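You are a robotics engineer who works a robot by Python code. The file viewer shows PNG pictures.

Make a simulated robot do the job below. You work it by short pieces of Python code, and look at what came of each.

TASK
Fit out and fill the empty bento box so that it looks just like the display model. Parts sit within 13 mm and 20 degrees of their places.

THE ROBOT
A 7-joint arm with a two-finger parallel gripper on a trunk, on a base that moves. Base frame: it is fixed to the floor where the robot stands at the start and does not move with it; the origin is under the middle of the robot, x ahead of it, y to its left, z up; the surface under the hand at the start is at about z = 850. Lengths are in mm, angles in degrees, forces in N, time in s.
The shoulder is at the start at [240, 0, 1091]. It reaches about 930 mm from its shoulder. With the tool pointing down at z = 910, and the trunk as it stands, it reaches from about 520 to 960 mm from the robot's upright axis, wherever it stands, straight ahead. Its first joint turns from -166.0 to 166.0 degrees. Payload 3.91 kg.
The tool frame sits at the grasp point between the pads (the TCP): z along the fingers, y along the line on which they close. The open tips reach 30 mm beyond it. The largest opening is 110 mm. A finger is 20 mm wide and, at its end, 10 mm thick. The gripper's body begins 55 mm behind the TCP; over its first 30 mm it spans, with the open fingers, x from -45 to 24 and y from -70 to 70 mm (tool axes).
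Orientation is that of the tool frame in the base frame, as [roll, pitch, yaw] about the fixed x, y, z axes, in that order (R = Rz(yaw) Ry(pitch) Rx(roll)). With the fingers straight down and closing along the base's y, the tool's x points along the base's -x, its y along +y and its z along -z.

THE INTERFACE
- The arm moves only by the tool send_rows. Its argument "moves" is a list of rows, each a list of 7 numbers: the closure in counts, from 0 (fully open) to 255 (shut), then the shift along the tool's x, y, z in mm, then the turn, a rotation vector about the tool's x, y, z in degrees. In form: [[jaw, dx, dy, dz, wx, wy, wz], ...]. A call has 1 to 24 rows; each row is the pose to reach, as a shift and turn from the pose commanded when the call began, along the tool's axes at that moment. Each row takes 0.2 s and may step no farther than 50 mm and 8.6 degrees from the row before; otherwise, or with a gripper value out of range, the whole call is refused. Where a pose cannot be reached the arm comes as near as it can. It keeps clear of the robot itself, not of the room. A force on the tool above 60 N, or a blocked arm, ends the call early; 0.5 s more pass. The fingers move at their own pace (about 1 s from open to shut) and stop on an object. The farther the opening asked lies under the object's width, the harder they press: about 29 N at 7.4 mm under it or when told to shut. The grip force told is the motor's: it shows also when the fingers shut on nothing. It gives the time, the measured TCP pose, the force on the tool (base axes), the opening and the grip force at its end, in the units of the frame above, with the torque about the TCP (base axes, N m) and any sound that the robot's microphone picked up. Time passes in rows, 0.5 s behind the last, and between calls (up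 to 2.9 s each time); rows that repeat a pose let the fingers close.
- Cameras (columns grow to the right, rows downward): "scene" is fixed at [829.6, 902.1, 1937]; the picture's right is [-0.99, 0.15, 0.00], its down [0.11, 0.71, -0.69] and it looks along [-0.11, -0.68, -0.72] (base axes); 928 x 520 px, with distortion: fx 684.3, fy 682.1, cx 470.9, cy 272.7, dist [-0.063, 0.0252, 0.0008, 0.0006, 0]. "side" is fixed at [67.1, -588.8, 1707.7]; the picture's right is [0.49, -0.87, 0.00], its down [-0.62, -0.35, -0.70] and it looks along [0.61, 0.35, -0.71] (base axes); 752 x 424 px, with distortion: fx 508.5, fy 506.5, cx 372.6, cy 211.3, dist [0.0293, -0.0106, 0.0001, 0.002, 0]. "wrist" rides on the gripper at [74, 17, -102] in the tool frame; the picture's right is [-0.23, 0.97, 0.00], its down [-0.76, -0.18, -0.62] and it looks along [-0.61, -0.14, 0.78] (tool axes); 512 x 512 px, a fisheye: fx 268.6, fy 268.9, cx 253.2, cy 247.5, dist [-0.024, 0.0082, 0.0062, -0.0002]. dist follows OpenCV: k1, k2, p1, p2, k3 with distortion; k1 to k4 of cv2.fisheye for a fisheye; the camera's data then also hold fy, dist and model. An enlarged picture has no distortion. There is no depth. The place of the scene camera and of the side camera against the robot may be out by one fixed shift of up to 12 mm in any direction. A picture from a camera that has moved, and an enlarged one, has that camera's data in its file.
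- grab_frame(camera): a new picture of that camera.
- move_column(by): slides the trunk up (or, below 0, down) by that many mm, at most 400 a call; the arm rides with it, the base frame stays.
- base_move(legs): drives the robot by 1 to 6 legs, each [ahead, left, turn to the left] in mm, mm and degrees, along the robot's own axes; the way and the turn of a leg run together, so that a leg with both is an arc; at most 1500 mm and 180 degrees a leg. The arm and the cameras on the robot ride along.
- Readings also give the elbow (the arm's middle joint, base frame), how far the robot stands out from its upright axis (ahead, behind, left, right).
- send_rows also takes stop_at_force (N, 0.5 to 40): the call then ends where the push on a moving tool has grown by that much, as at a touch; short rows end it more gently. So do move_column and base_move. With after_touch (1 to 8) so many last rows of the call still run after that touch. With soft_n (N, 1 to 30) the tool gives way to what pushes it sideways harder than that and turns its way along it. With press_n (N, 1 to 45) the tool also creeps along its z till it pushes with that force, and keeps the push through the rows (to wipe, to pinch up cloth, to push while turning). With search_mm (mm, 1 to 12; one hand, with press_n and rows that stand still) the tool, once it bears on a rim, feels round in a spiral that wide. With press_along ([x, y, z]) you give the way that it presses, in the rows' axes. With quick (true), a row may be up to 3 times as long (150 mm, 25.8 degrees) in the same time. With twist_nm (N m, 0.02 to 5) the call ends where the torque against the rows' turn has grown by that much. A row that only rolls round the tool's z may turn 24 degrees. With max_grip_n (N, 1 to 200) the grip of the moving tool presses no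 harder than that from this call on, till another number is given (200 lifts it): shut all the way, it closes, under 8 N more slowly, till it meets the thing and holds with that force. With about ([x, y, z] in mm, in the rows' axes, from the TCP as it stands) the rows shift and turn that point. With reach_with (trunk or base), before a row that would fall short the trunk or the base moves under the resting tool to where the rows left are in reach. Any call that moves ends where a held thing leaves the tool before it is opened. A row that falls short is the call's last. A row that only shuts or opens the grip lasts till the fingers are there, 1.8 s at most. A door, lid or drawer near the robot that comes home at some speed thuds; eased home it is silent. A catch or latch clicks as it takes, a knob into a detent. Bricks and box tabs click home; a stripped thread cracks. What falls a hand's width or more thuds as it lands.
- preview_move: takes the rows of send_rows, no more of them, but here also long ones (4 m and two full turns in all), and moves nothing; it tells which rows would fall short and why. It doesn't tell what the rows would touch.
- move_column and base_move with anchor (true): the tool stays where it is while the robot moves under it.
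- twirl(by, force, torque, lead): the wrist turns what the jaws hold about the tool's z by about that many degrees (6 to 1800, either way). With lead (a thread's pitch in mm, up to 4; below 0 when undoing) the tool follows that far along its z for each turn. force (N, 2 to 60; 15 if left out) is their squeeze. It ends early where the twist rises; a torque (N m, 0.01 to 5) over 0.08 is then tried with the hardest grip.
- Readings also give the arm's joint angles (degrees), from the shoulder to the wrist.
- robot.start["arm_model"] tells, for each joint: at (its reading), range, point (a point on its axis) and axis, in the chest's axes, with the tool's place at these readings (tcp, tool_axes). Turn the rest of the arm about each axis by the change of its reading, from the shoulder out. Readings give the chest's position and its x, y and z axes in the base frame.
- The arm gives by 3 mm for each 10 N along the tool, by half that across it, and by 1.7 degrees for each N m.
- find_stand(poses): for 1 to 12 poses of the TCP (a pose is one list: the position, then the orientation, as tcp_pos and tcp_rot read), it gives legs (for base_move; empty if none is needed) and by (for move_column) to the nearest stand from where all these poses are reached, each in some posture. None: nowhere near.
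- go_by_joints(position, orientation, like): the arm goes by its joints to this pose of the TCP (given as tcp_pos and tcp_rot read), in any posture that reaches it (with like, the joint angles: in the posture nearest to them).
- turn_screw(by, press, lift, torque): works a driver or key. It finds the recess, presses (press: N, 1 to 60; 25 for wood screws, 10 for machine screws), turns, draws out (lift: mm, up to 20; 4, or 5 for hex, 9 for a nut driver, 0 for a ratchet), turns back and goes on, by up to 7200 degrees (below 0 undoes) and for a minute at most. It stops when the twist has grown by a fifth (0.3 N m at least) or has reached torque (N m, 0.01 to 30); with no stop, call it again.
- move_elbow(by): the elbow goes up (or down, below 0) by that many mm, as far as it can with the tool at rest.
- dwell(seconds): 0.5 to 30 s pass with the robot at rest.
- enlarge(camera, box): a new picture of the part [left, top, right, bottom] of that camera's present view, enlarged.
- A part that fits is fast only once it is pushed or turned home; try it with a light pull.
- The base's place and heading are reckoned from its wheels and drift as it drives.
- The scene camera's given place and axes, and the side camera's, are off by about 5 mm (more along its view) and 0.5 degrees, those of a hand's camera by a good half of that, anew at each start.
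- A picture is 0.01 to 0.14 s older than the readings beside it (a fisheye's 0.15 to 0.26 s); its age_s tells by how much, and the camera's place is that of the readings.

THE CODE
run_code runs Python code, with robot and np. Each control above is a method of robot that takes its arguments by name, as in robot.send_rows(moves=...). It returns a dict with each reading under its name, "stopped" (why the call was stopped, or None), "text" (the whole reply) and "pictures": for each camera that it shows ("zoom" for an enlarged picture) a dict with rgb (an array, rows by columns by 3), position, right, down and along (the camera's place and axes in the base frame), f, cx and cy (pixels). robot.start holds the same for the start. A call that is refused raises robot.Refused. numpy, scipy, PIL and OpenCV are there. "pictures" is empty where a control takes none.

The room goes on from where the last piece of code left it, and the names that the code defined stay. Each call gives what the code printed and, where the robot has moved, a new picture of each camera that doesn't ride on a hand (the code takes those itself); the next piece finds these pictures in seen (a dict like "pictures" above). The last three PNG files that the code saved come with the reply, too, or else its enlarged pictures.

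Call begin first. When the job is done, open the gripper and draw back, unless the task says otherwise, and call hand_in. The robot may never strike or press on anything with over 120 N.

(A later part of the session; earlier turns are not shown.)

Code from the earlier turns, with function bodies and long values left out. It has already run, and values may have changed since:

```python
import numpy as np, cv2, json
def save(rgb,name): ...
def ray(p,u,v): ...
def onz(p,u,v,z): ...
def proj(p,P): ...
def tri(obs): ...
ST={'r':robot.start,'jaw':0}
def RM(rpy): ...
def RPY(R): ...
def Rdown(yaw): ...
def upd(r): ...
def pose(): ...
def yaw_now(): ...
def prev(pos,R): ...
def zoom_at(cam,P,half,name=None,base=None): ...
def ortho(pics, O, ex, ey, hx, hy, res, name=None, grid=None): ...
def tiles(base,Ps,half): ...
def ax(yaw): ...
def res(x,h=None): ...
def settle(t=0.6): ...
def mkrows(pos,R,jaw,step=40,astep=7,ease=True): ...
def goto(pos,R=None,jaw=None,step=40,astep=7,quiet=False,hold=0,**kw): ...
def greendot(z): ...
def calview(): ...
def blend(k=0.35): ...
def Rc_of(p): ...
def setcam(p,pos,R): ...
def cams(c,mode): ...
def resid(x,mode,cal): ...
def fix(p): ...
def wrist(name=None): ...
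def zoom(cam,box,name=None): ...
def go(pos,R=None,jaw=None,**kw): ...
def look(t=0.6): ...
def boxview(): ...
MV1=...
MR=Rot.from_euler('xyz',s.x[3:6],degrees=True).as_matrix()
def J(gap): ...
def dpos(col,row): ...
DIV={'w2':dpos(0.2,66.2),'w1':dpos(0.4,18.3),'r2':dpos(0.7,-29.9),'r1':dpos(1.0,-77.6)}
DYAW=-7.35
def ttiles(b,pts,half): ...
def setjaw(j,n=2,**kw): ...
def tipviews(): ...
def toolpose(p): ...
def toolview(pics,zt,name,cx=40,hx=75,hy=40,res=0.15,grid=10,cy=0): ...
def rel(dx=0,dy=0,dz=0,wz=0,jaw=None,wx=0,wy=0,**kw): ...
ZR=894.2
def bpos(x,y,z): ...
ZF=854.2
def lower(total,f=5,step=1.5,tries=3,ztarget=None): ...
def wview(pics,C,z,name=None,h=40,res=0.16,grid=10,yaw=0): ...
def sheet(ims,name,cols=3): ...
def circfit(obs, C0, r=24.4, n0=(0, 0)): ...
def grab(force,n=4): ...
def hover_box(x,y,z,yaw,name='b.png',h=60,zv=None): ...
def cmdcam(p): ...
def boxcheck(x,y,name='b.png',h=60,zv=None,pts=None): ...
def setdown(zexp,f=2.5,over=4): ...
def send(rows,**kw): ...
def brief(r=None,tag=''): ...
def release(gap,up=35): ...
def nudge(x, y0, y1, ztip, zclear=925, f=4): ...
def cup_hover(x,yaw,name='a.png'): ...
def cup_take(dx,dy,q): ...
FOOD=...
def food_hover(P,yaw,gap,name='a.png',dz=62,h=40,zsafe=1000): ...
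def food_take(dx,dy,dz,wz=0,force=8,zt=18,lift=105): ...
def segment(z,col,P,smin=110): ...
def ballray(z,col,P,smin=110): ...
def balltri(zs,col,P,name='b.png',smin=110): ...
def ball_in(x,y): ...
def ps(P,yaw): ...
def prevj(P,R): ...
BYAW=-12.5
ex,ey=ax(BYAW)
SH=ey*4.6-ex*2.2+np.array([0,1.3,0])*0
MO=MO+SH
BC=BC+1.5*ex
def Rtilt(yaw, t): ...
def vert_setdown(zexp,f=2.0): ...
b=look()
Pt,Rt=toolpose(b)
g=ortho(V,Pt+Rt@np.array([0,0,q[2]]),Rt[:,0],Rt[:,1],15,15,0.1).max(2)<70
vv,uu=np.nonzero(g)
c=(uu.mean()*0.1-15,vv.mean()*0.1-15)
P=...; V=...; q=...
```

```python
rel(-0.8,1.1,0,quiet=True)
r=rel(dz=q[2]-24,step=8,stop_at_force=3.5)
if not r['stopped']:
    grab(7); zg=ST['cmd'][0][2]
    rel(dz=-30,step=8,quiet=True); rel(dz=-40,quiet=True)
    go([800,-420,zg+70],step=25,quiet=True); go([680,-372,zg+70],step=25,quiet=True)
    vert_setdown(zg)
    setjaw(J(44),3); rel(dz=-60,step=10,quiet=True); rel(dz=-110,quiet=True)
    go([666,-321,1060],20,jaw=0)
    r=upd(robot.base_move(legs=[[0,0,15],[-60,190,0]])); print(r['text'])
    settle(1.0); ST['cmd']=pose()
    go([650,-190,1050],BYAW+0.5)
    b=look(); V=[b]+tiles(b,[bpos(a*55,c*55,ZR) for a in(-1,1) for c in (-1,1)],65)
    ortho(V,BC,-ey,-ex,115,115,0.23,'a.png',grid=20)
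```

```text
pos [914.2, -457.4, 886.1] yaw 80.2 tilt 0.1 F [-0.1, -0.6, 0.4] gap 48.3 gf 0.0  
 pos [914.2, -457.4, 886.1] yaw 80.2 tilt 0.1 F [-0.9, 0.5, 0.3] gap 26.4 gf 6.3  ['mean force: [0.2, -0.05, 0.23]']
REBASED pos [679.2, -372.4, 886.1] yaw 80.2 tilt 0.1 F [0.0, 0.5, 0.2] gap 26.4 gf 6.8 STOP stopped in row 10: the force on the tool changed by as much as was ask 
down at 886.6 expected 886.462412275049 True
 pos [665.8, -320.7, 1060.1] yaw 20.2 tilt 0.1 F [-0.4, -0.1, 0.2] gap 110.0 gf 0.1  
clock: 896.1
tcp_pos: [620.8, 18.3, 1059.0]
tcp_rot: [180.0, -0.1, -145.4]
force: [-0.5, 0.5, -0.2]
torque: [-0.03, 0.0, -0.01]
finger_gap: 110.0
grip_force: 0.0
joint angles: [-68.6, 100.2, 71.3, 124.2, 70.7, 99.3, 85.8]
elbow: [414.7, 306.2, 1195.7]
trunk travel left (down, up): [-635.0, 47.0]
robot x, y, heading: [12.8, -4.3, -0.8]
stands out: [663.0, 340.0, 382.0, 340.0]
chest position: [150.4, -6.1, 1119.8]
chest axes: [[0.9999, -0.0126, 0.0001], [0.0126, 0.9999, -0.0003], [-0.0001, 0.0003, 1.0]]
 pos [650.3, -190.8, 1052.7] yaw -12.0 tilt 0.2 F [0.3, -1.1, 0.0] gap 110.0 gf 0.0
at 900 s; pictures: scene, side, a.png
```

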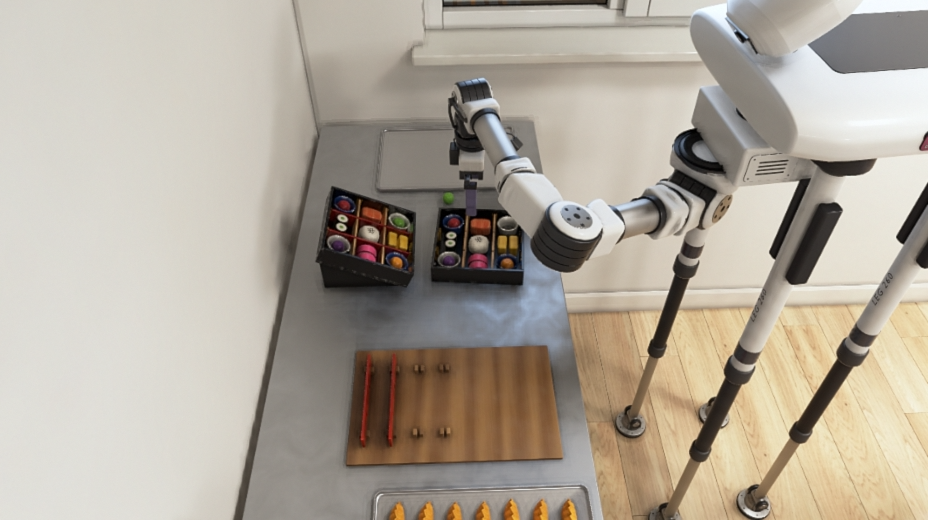

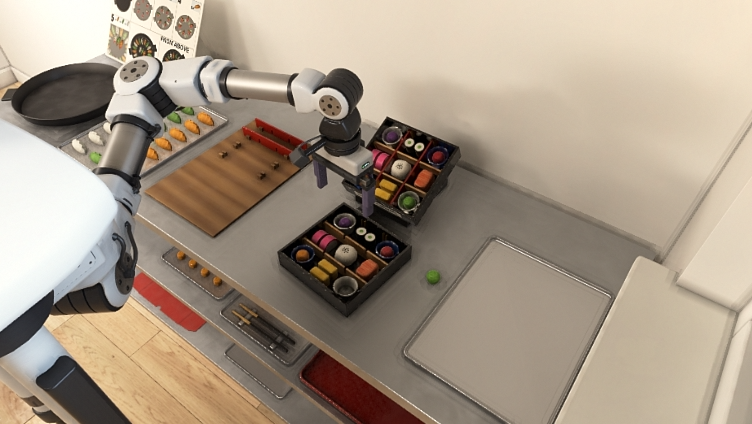

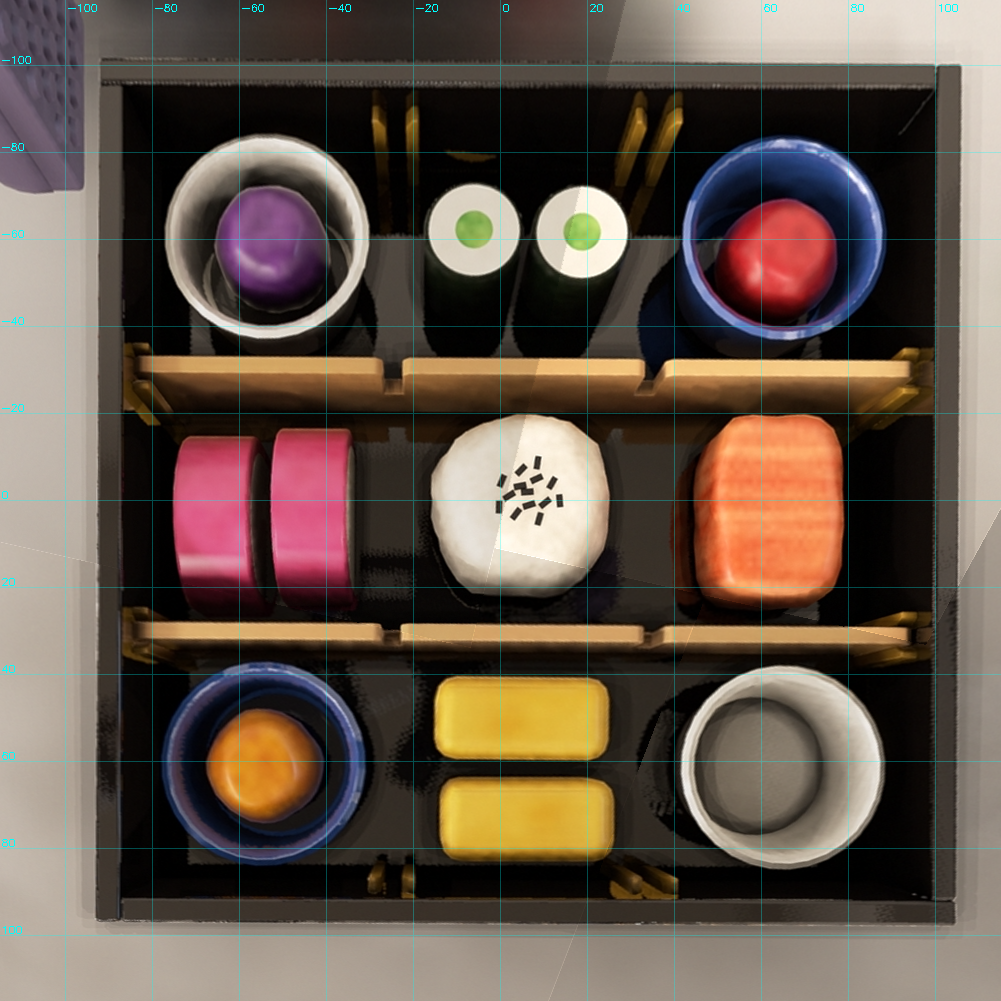

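```python
BC=BC-ey*6.4+ex*1.8; BYAW=-12.95; ex,ey=ax(BYAW); print(BC)
q=food_hover([680,-379,862.5],BYAW+90.5,44,dz=72,zsafe=1010)
```

```text
[ 635.  -195.   894.2]
 pos [679.2, -377.9, 933.9] yaw 77.5 tilt 0.1 F [0.0, -0.2, -0.2] gap 44.1 gf 0.1  
in tool [ 1.9  1.6 71.1] tool z 933.5859352582623
at 906 s; pictures: scene, side, a.png
```

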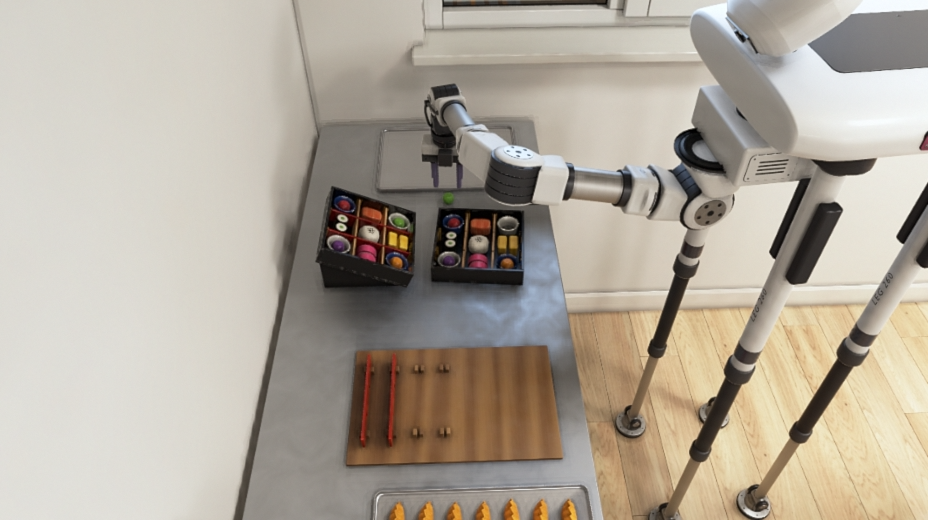

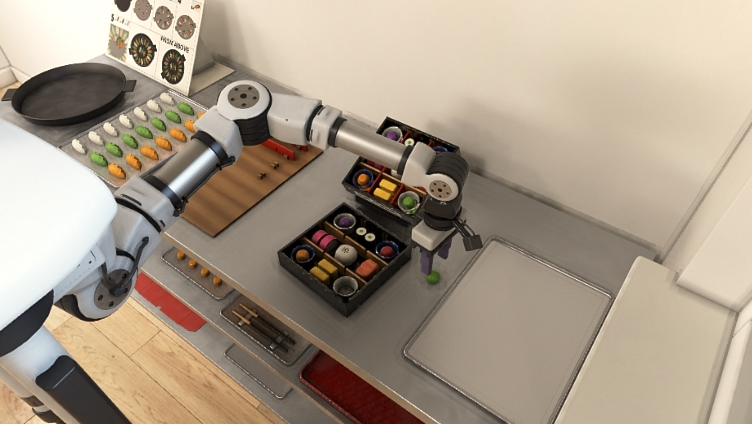

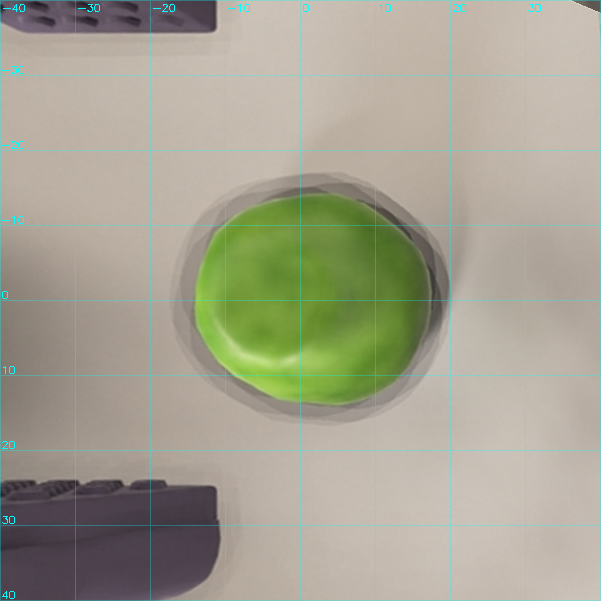

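```python
if food_take(1.9,0,q[2]-26.5,zt=27,force=7,lift=115):
    V=hover_box(-63,-63,945,BYAW+90.5); brief()
```

```text
pos [680.1, -381.2, 889.1] yaw 77.4 tilt 0.1 F [0.5, 0.3, 0.5] gap 44.1 gf 0.1  
 pos [680.2, -381.3, 889.0] yaw 77.4 tilt 0.1 F [0.2, 0.4, 0.1] gap 26.8 gf 7.7  ['mean force: [0.12, -0.18, -0.31]']
 pos [678.7, -379.9, 1003.2] yaw 77.4 tilt 0.1 F [0.1, -0.4, -0.4] gap 26.8 gf 7.3  ['mean force: [0.04, -0.31, -0.01]']
 pos [559.6, -242.0, 945.7] yaw 77.4 tilt 0.1 F [-0.2, 0.0, -0.3] gap 26.8 gf 7.3  ['mean force: [0.02, 0.17, 0.06]']
at 921 s; pictures: scene, side, a.png, b.png
```

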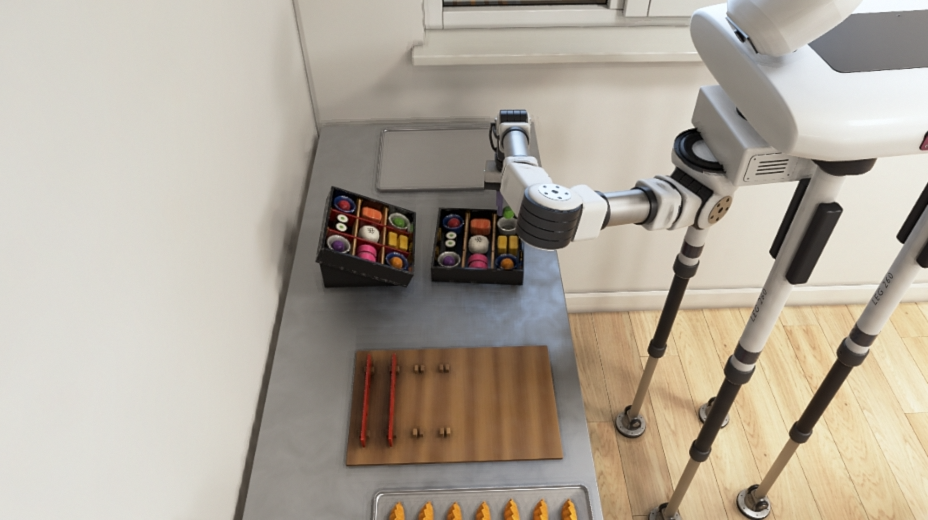

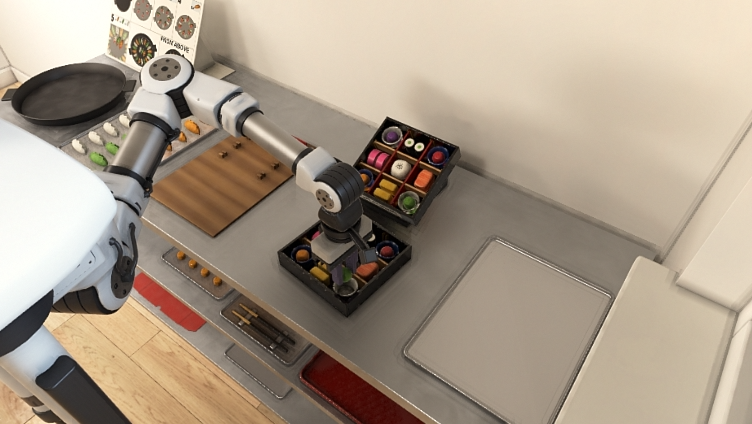

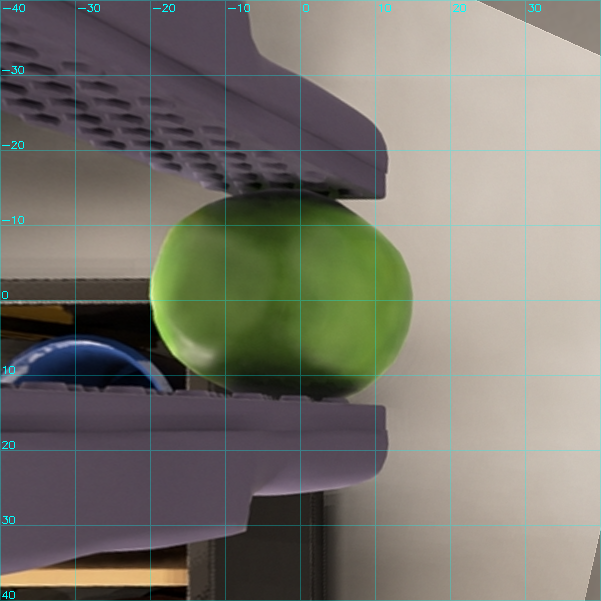

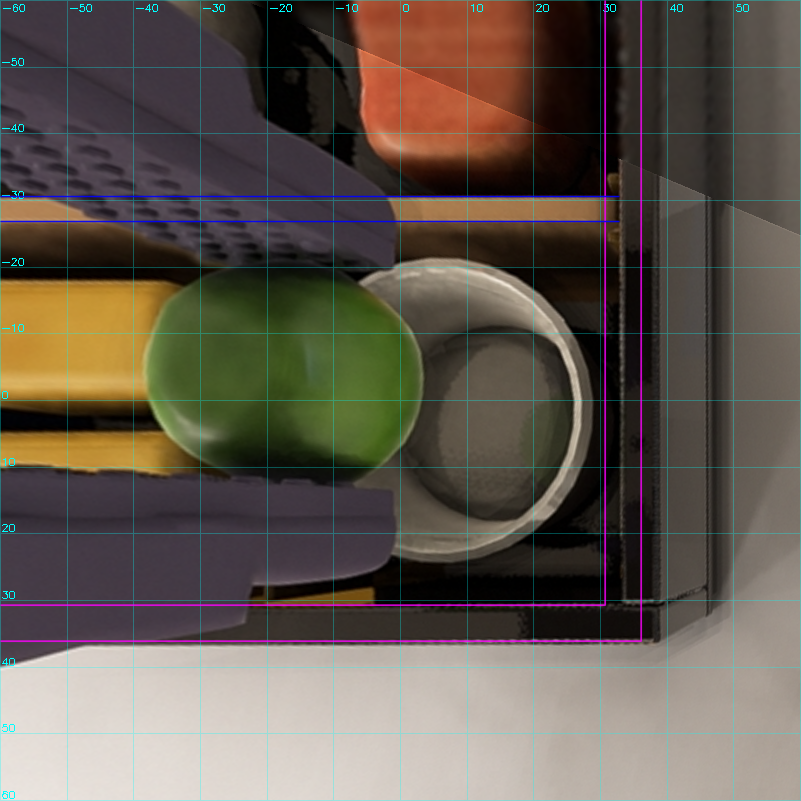

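```python
ball_in(-63.6,-65.8)
rel(dz=-60,quiet=True)
go([740,20,1030],83,jaw=J(26),quiet=True)
D=DIV['r2']+np.array([-1,0,0])
go([D[0],D[1],1010],DYAW+90+0.3,quiet=True); look()
go([D[0],D[1],930],step=20)
b=look()
Pt,Rt=toolpose(b); zt=Pt[2]-887.7; print(Pt,zt)
V=[b]+ttiles(b,[[75,0,zt],[-20,0,zt]],85)
toolview(V,zt,'c.png',cx=0,hx=100,hy=25,res=0.15)
```

```text
REBASED pos [560.4, -245.8, 914.2] yaw 77.4 tilt 0.1 F [0.3, 0.8, 0.6] gap 26.8 gf 7.0 STOP stopped in row 10: the force on the tool changed by as much as was ask 
 pos [560.4, -245.8, 914.2] yaw 77.4 tilt 0.1 F [0.1, -0.3, 0.2] gap 26.8 gf 7.9  ['mean force: [-0.28, -0.08, 0.41]']
 pos [559.2, -247.3, 917.0] yaw 77.4 tilt 0.1 F [-0.9, -0.3, 0.2] gap 31.8 gf 0.0  ['mean force: [-0.1, 0.07, 0.07]']
 pos [864.0, 186.2, 929.9] yaw 82.9 tilt 0.1 F [-0.1, 0.3, 0.4] gap 27.6 gf 0.1  
[865.4 186.5 930. ] 42.26880827394996
at 941 s; pictures: scene, side, a.png, b.png, c.png
```

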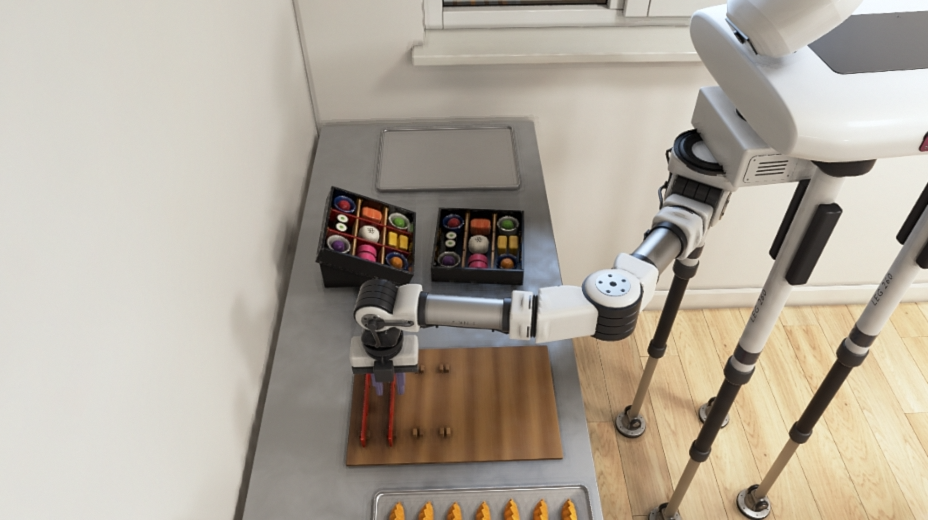

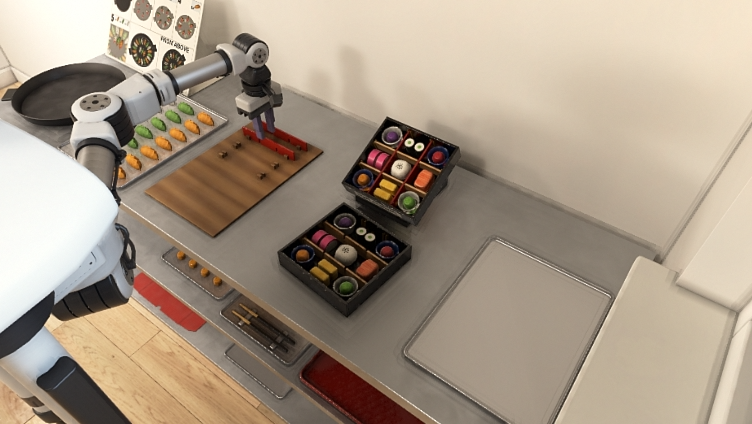

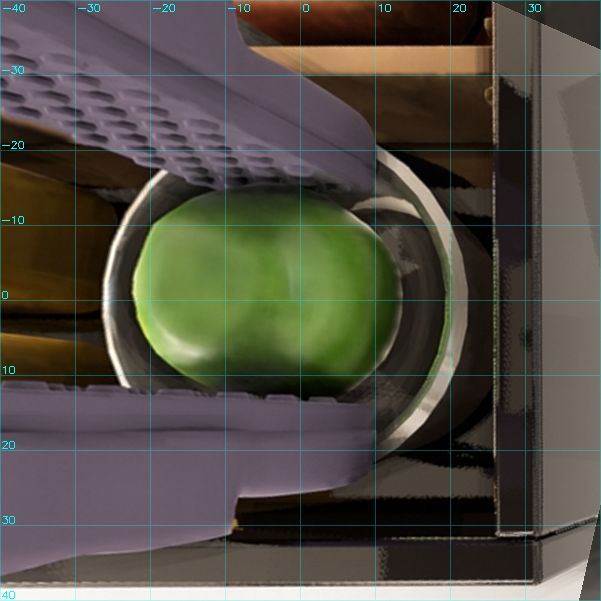

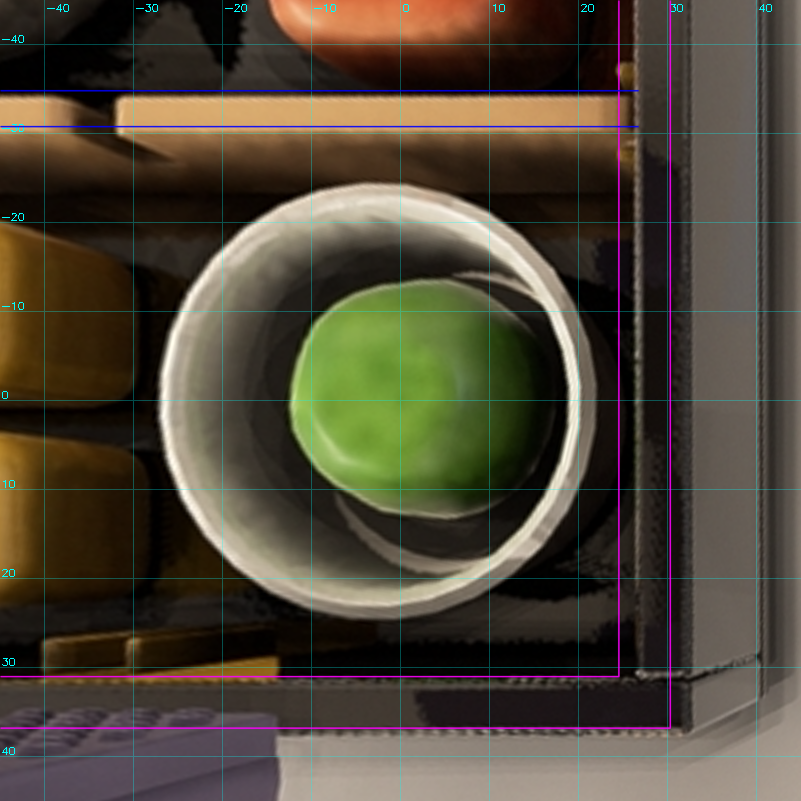

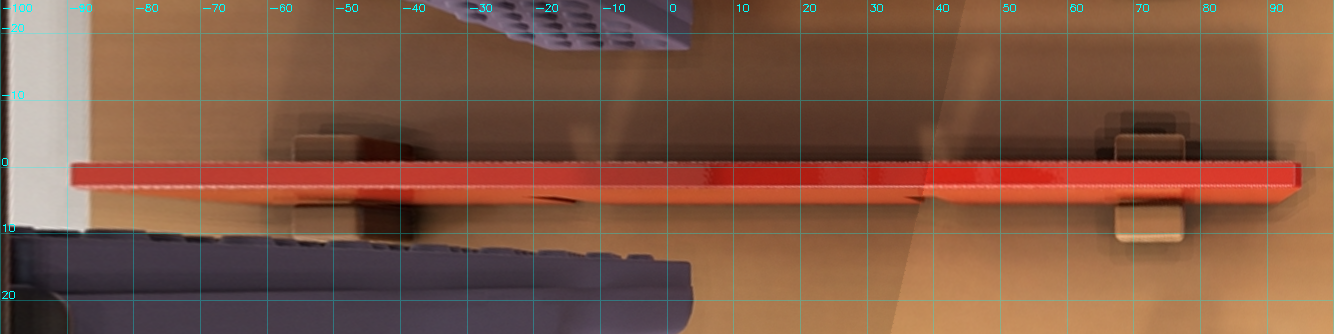

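```python
rel(2.3,1.15,0,-0.08,quiet=True)
rel(dz=43.3-22,step=6,stop_at_force=5)
setjaw(J(8),2,max_grip_n=200); r=setjaw(255,4); brief()
r=rel(dz=-25,step=4,stop_at_force=12)
def div_hover(y,zh=952):
    go([760,40,1030],40,step=30,astep=6,quiet=True)
    go(bpos(0,y,1010),BYAW+0.5,step=30,astep=6,quiet=True); look()
    go(bpos(0,y,zh),step=15)
    return div_look(y)
def div_look(y):
    b=look()
    Pt,Rt=toolpose(b); zt=Pt[2]-ZR; print(Pt,zt)
    V=[b]+ttiles(b,[[85,-y-60,zt],[85,-y+60,zt],[20,-y+60,zt],[20,-y-70,zt],[-70,-y+60,zt],[-70,-y-60,zt],[85,0,zt],[30,0,zt]],55)
    toolview(V,zt,'b.png',cx=0,hx=110,hy=110,res=0.2,cy=-y,grid=20)
    z=ttiles(b,[[92,0,zt]],25); z2=ttiles(b,[[31,0,zt+10]],25)
    sheet([toolview(z,zt,None,cx=88,hx=14,hy=14,res=0.05,grid=2),toolview(z2,zt+10,None,cx=31,hx=14,hy=14,res=0.05,grid=2)],'c.png',cols=2)
    return V
if not r['stopped']:
    rel(dz=-85,step=15)
    b=look()
    V=[b]+ttiles(b,[[80,0,25],[25,0,25]],70)
    toolview(V,22,'a.png',cx=45,hx=60,hy=20,res=0.1,grid=5)
    V=div_hover(-31.4)
```

```text
pos [861.8, 183.3, 907.8] yaw 82.9 tilt 0.1 F [-0.2, 0.1, -0.4] gap 30.5 gf 0.0  
 pos [861.8, 183.4, 907.7] yaw 83.1 tilt 0.2 F [-0.2, -1.0, 0.5] gap 3.2 gf 29.3  ['mean force: [-0.16, 0.08, -0.06]']
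 pos [861.6, 183.8, 933.8] yaw 83.1 tilt 0.2 F [-0.2, 0.1, -0.2] gap 3.2 gf 29.3  
 pos [862.0, 182.5, 1017.9] yaw 83.1 tilt 0.2 F [-0.1, -0.1, 0.4] gap 3.2 gf 28.7  
 pos [628.9, -225.1, 953.3] yaw -12.3 tilt 0.2 F [0.4, 0.1, -0.4] gap 3.2 gf 29.4  
[ 629.5 -224.4  952.9] 58.67604299465677
at 958 s; pictures: scene, side, a.png, b.png, c.png
```

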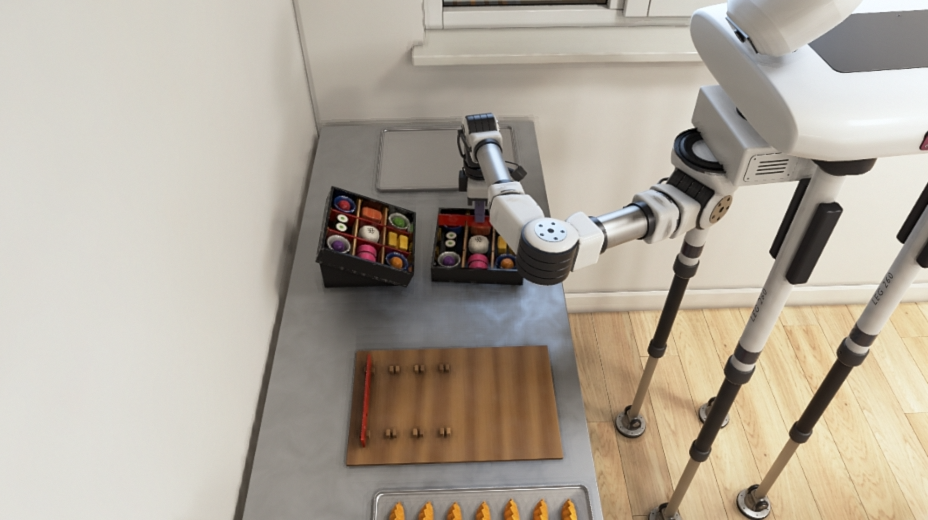

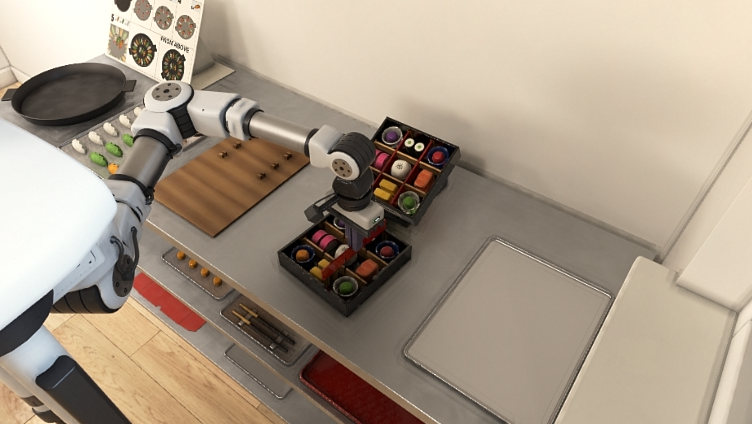

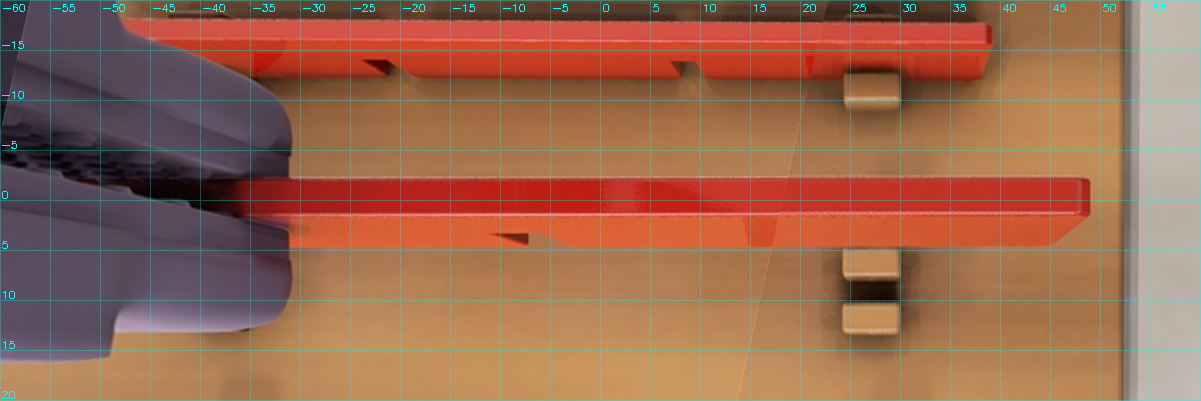

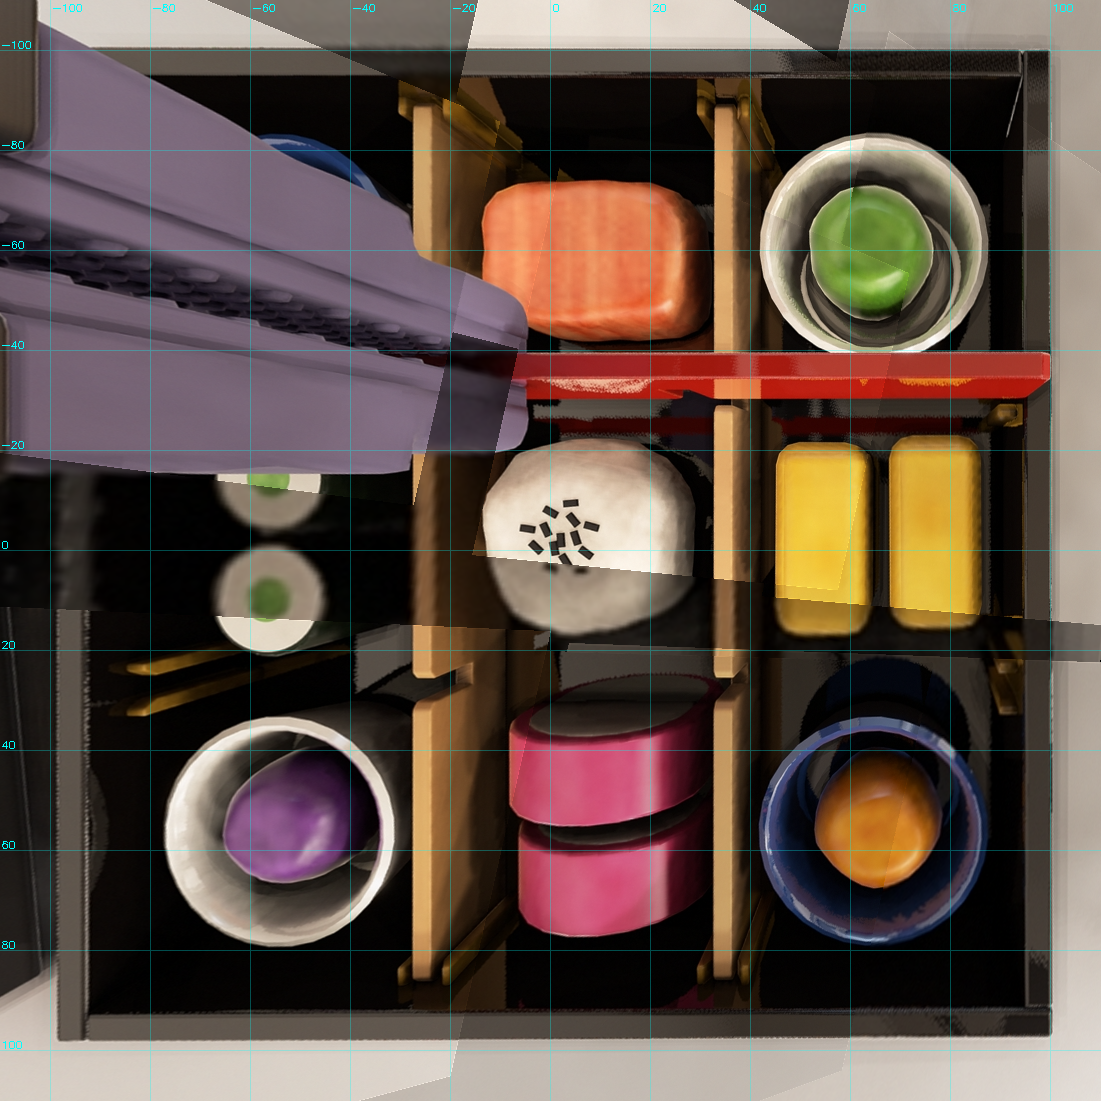

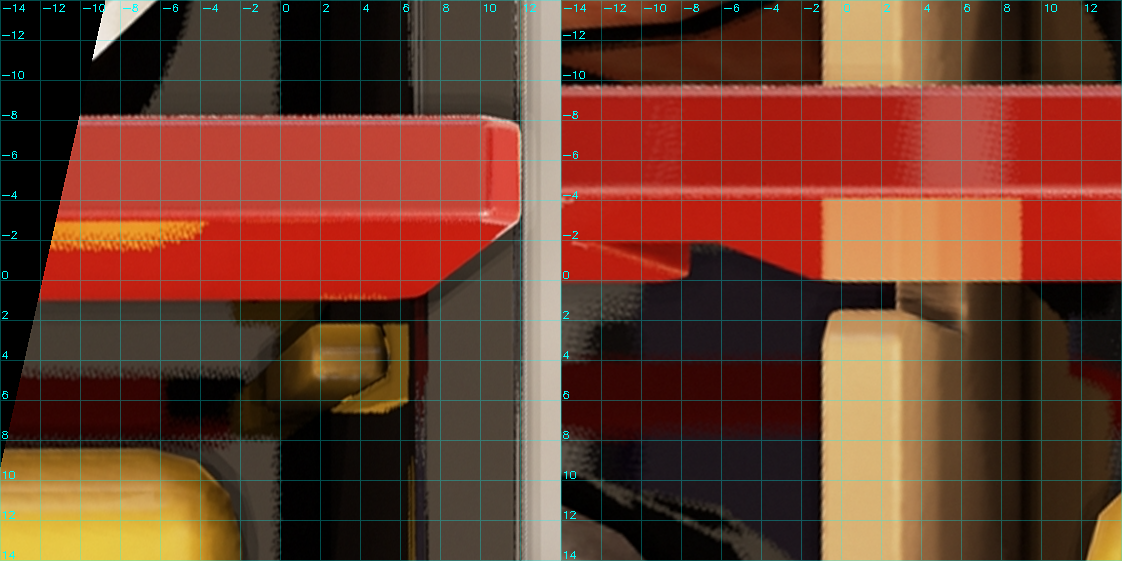

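```python
rel(-0.3,-0.75,4,-0.06,quiet=True); settle(0.5)
r=lower(pose()[0][2]-913.5,f=4.5,step=1.2,tries=1); brief()
b=wrist('a.png'); Pt,Rt=toolpose(b); print(Pt)
z=ttiles(b,[[92,0,22]],30); z2=ttiles(b,[[31,0,28]],30)
sheet([toolview(z,22,None,cx=88,hx=14,hy=14,res=0.05,grid=2),toolview(z2,28,None,cx=31,hx=14,hy=14,res=0.05,grid=2)],'b.png',cols=2)
zoom_at('side',bpos(0,-31,ZR),45,'c.png')
```

```text
went 34.8 [-0.22, -0.09, -0.25] [-0.04, 0.03, 0.0]
 pos [628.8, -226.8, 913.2] yaw -12.3 tilt 0.2 F [0.7, -0.1, 0.5] gap 3.2 gf 29.2  ['mean force: [-0.22, -0.09, -0.25]']
[ 629.9 -226.8  914.2]
at 967 s; pictures: scene, side, a.png, b.png, c.png
```

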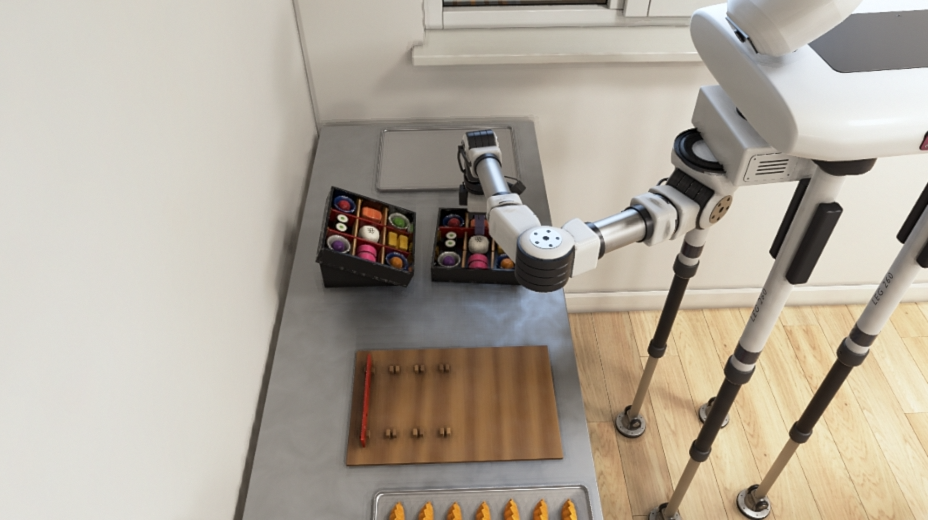

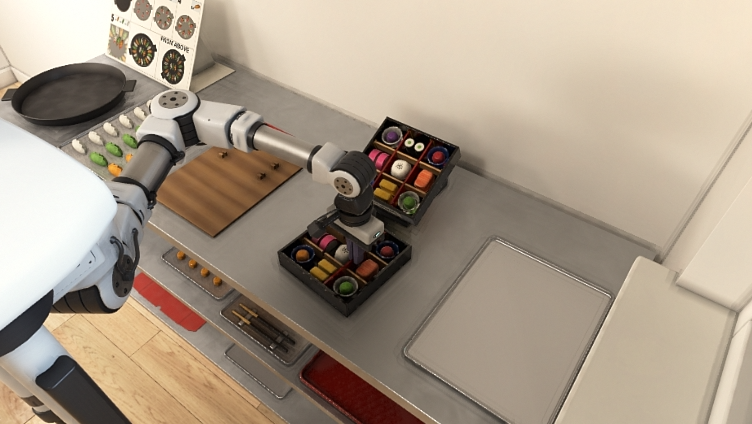

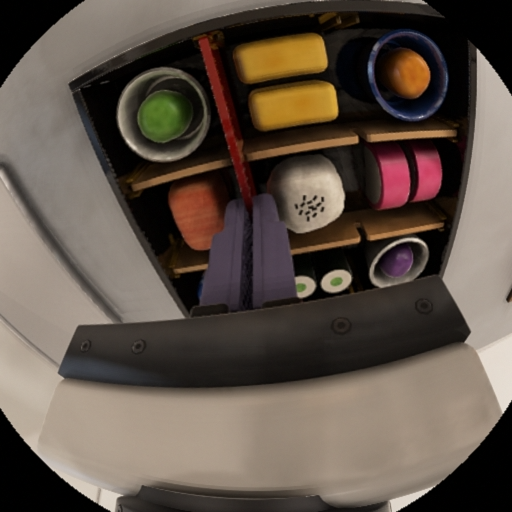

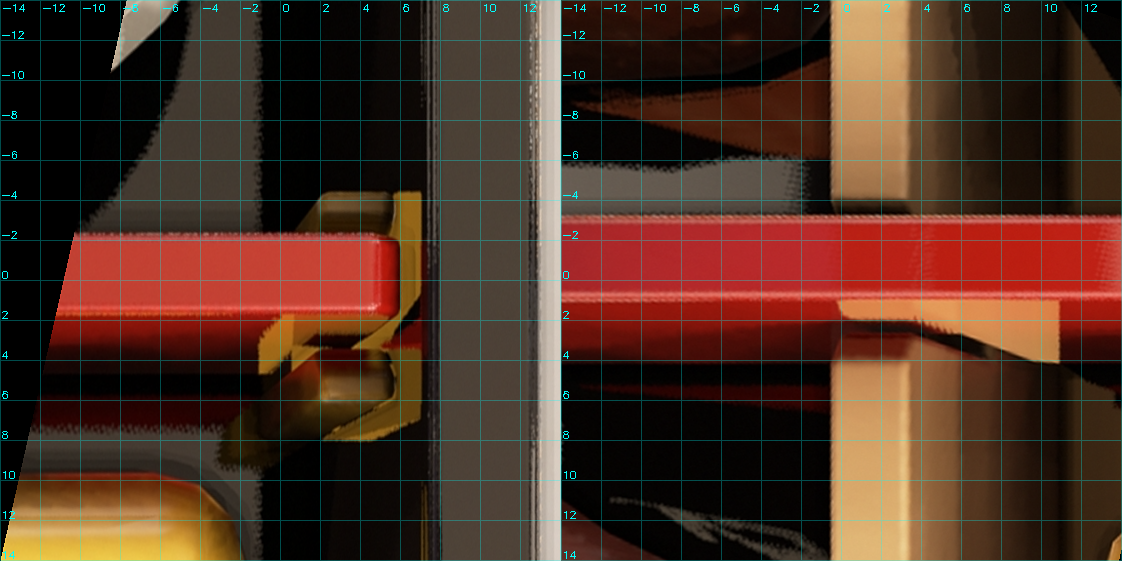

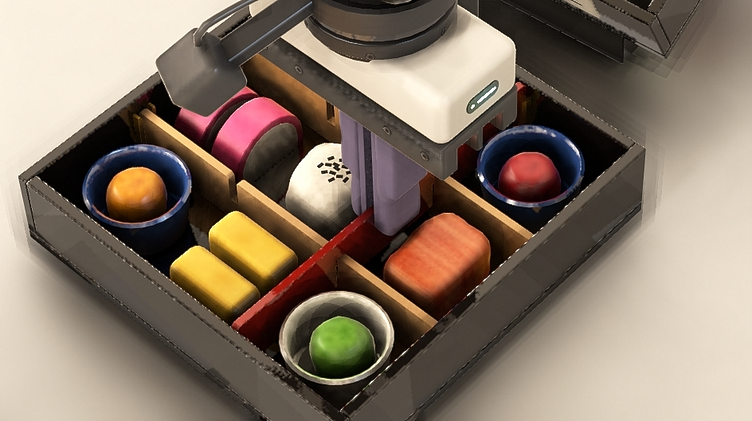

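```python
def seat():
    setjaw(J(8),3); brief()
    rel(dz=-14,step=4,quiet=True)
    setjaw(255,3,max_grip_n=10)
    r=rel(dz=ST['cmd'][0][2]-911,step=1,stop_at_force=4); settle(0.5); brief()
    rel(dz=-45,step=8,quiet=True)
seat()
rel(dz=-40,jaw=J(26),quiet=True)
zoom_at('side',bpos(0,-31,ZR),45,'a.png')
go([760,20,1030],83,quiet=True)
D=DIV['r1']+np.array([-1,0,0])
go([D[0],D[1],1010],DYAW+90+0.3,quiet=True); look()
go([D[0],D[1],930],step=20)
b=look()
Pt,Rt=toolpose(b); zt=Pt[2]-887.7; print(Pt,zt)
V=[b]+ttiles(b,[[75,0,zt],[-20,0,zt]],85)
toolview(V,zt,'c.png',cx=0,hx=100,hy=25,res=0.15)
```

```text
pos [628.7, -226.8, 913.3] yaw -12.3 tilt 0.2 F [-0.4, 0.4, 0.3] gap 7.4 gf 0.0  ['mean force: [-0.18, -0.22, 0.06]']
REBASED pos [628.5, -227.7, 916.6] yaw -12.3 tilt 0.2 F [-0.5, -0.8, 0.3] gap 0.0 gf 0.0 STOP stopped in row 16: the force on the tool changed by as much as was ask 
 pos [628.5, -227.7, 916.6] yaw -12.3 tilt 0.2 F [0.3, 0.0, -0.7] gap 0.0 gf 0.0  ['mean force: [0.18, 0.46, 0.07]']
 pos [909.7, 179.7, 926.5] yaw 83.2 tilt 0.1 F [-0.1, 0.3, -0.5] gap 25.9 gf 0.1  
[912.  181.  929.3] 41.602381033132474
at 986 s; pictures: scene, side, a.png, c.png
```

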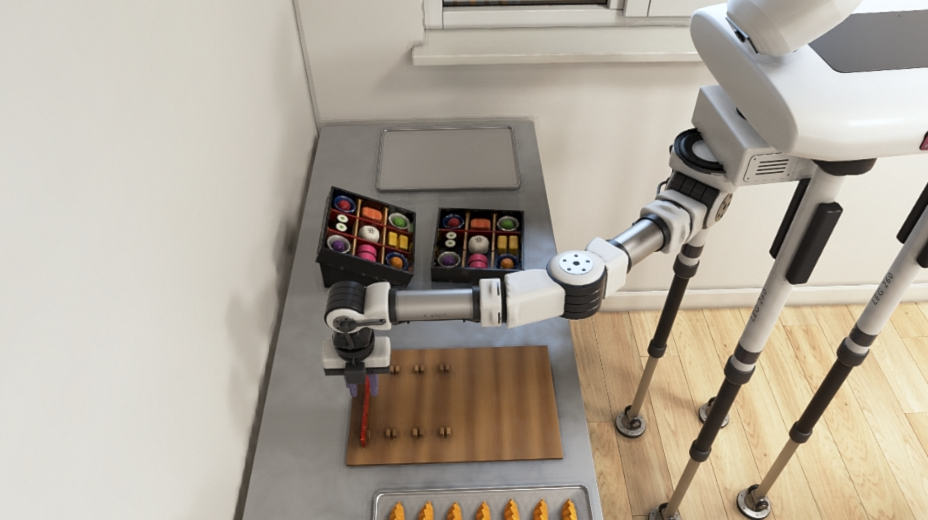

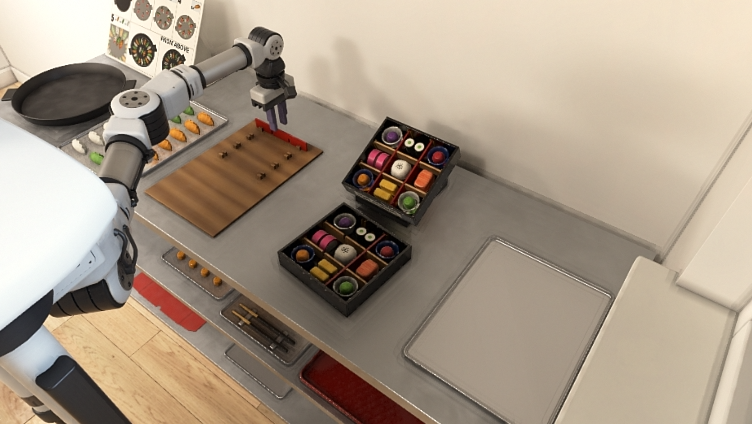

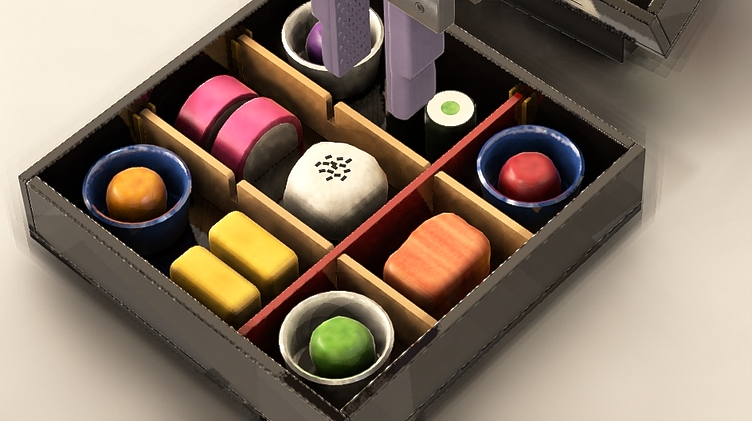

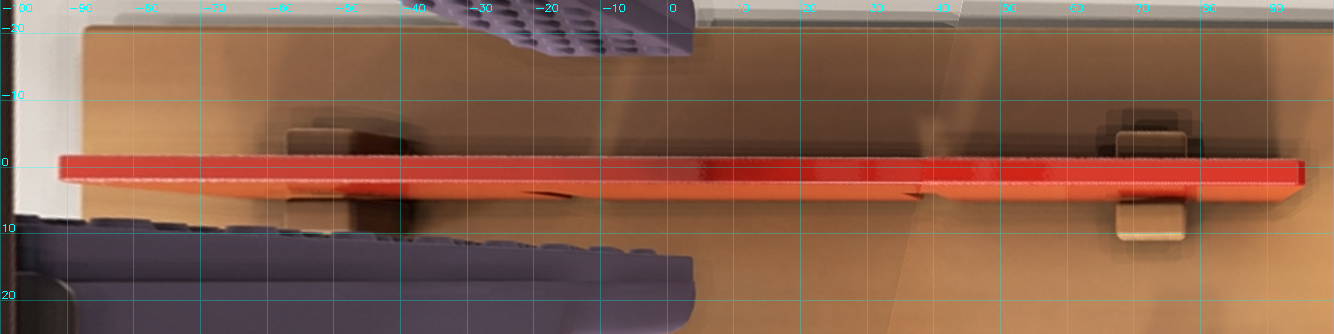

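```python
rel(2.8,0.5,0,0.18,quiet=True)
rel(dz=40.9-22.5,step=6,stop_at_force=5)
setjaw(J(8),2,max_grip_n=200); r=setjaw(255,4); brief()
r=rel(dz=-25,step=4,stop_at_force=12)
if not r['stopped']:
    rel(dz=-85,step=15)
    b=look()
    V=[b]+ttiles(b,[[80,0,25],[25,0,25]],70)
    toolview(V,22,'a.png',cx=45,hx=60,hy=20,res=0.1,grid=5)
    V=div_hover(30.8)
```

```text
pos [909.9, 177.0, 910.9] yaw 82.7 tilt 0.1 F [0.7, 0.4, -0.3] gap 25.9 gf 0.0  
 pos [909.8, 177.0, 910.9] yaw 82.7 tilt 0.1 F [-0.4, 0.0, -0.9] gap 3.1 gf 29.3  ['mean force: [-0.12, -0.11, -0.28]']
 pos [909.7, 177.1, 936.5] yaw 82.7 tilt 0.0 F [-0.7, -0.4, 0.1] gap 3.1 gf 28.8  
 pos [909.4, 177.4, 1019.6] yaw 82.6 tilt 0.1 F [-0.5, 0.4, -0.4] gap 3.1 gf 28.7  
 pos [641.4, -164.9, 953.2] yaw -12.7 tilt 0.1 F [-0.3, -0.4, -0.6] gap 3.1 gf 29.2  
[ 642.2 -165.5  952.8] 58.56191951861808
at 1003 s; pictures: scene, side, a.png, b.png, c.png
```

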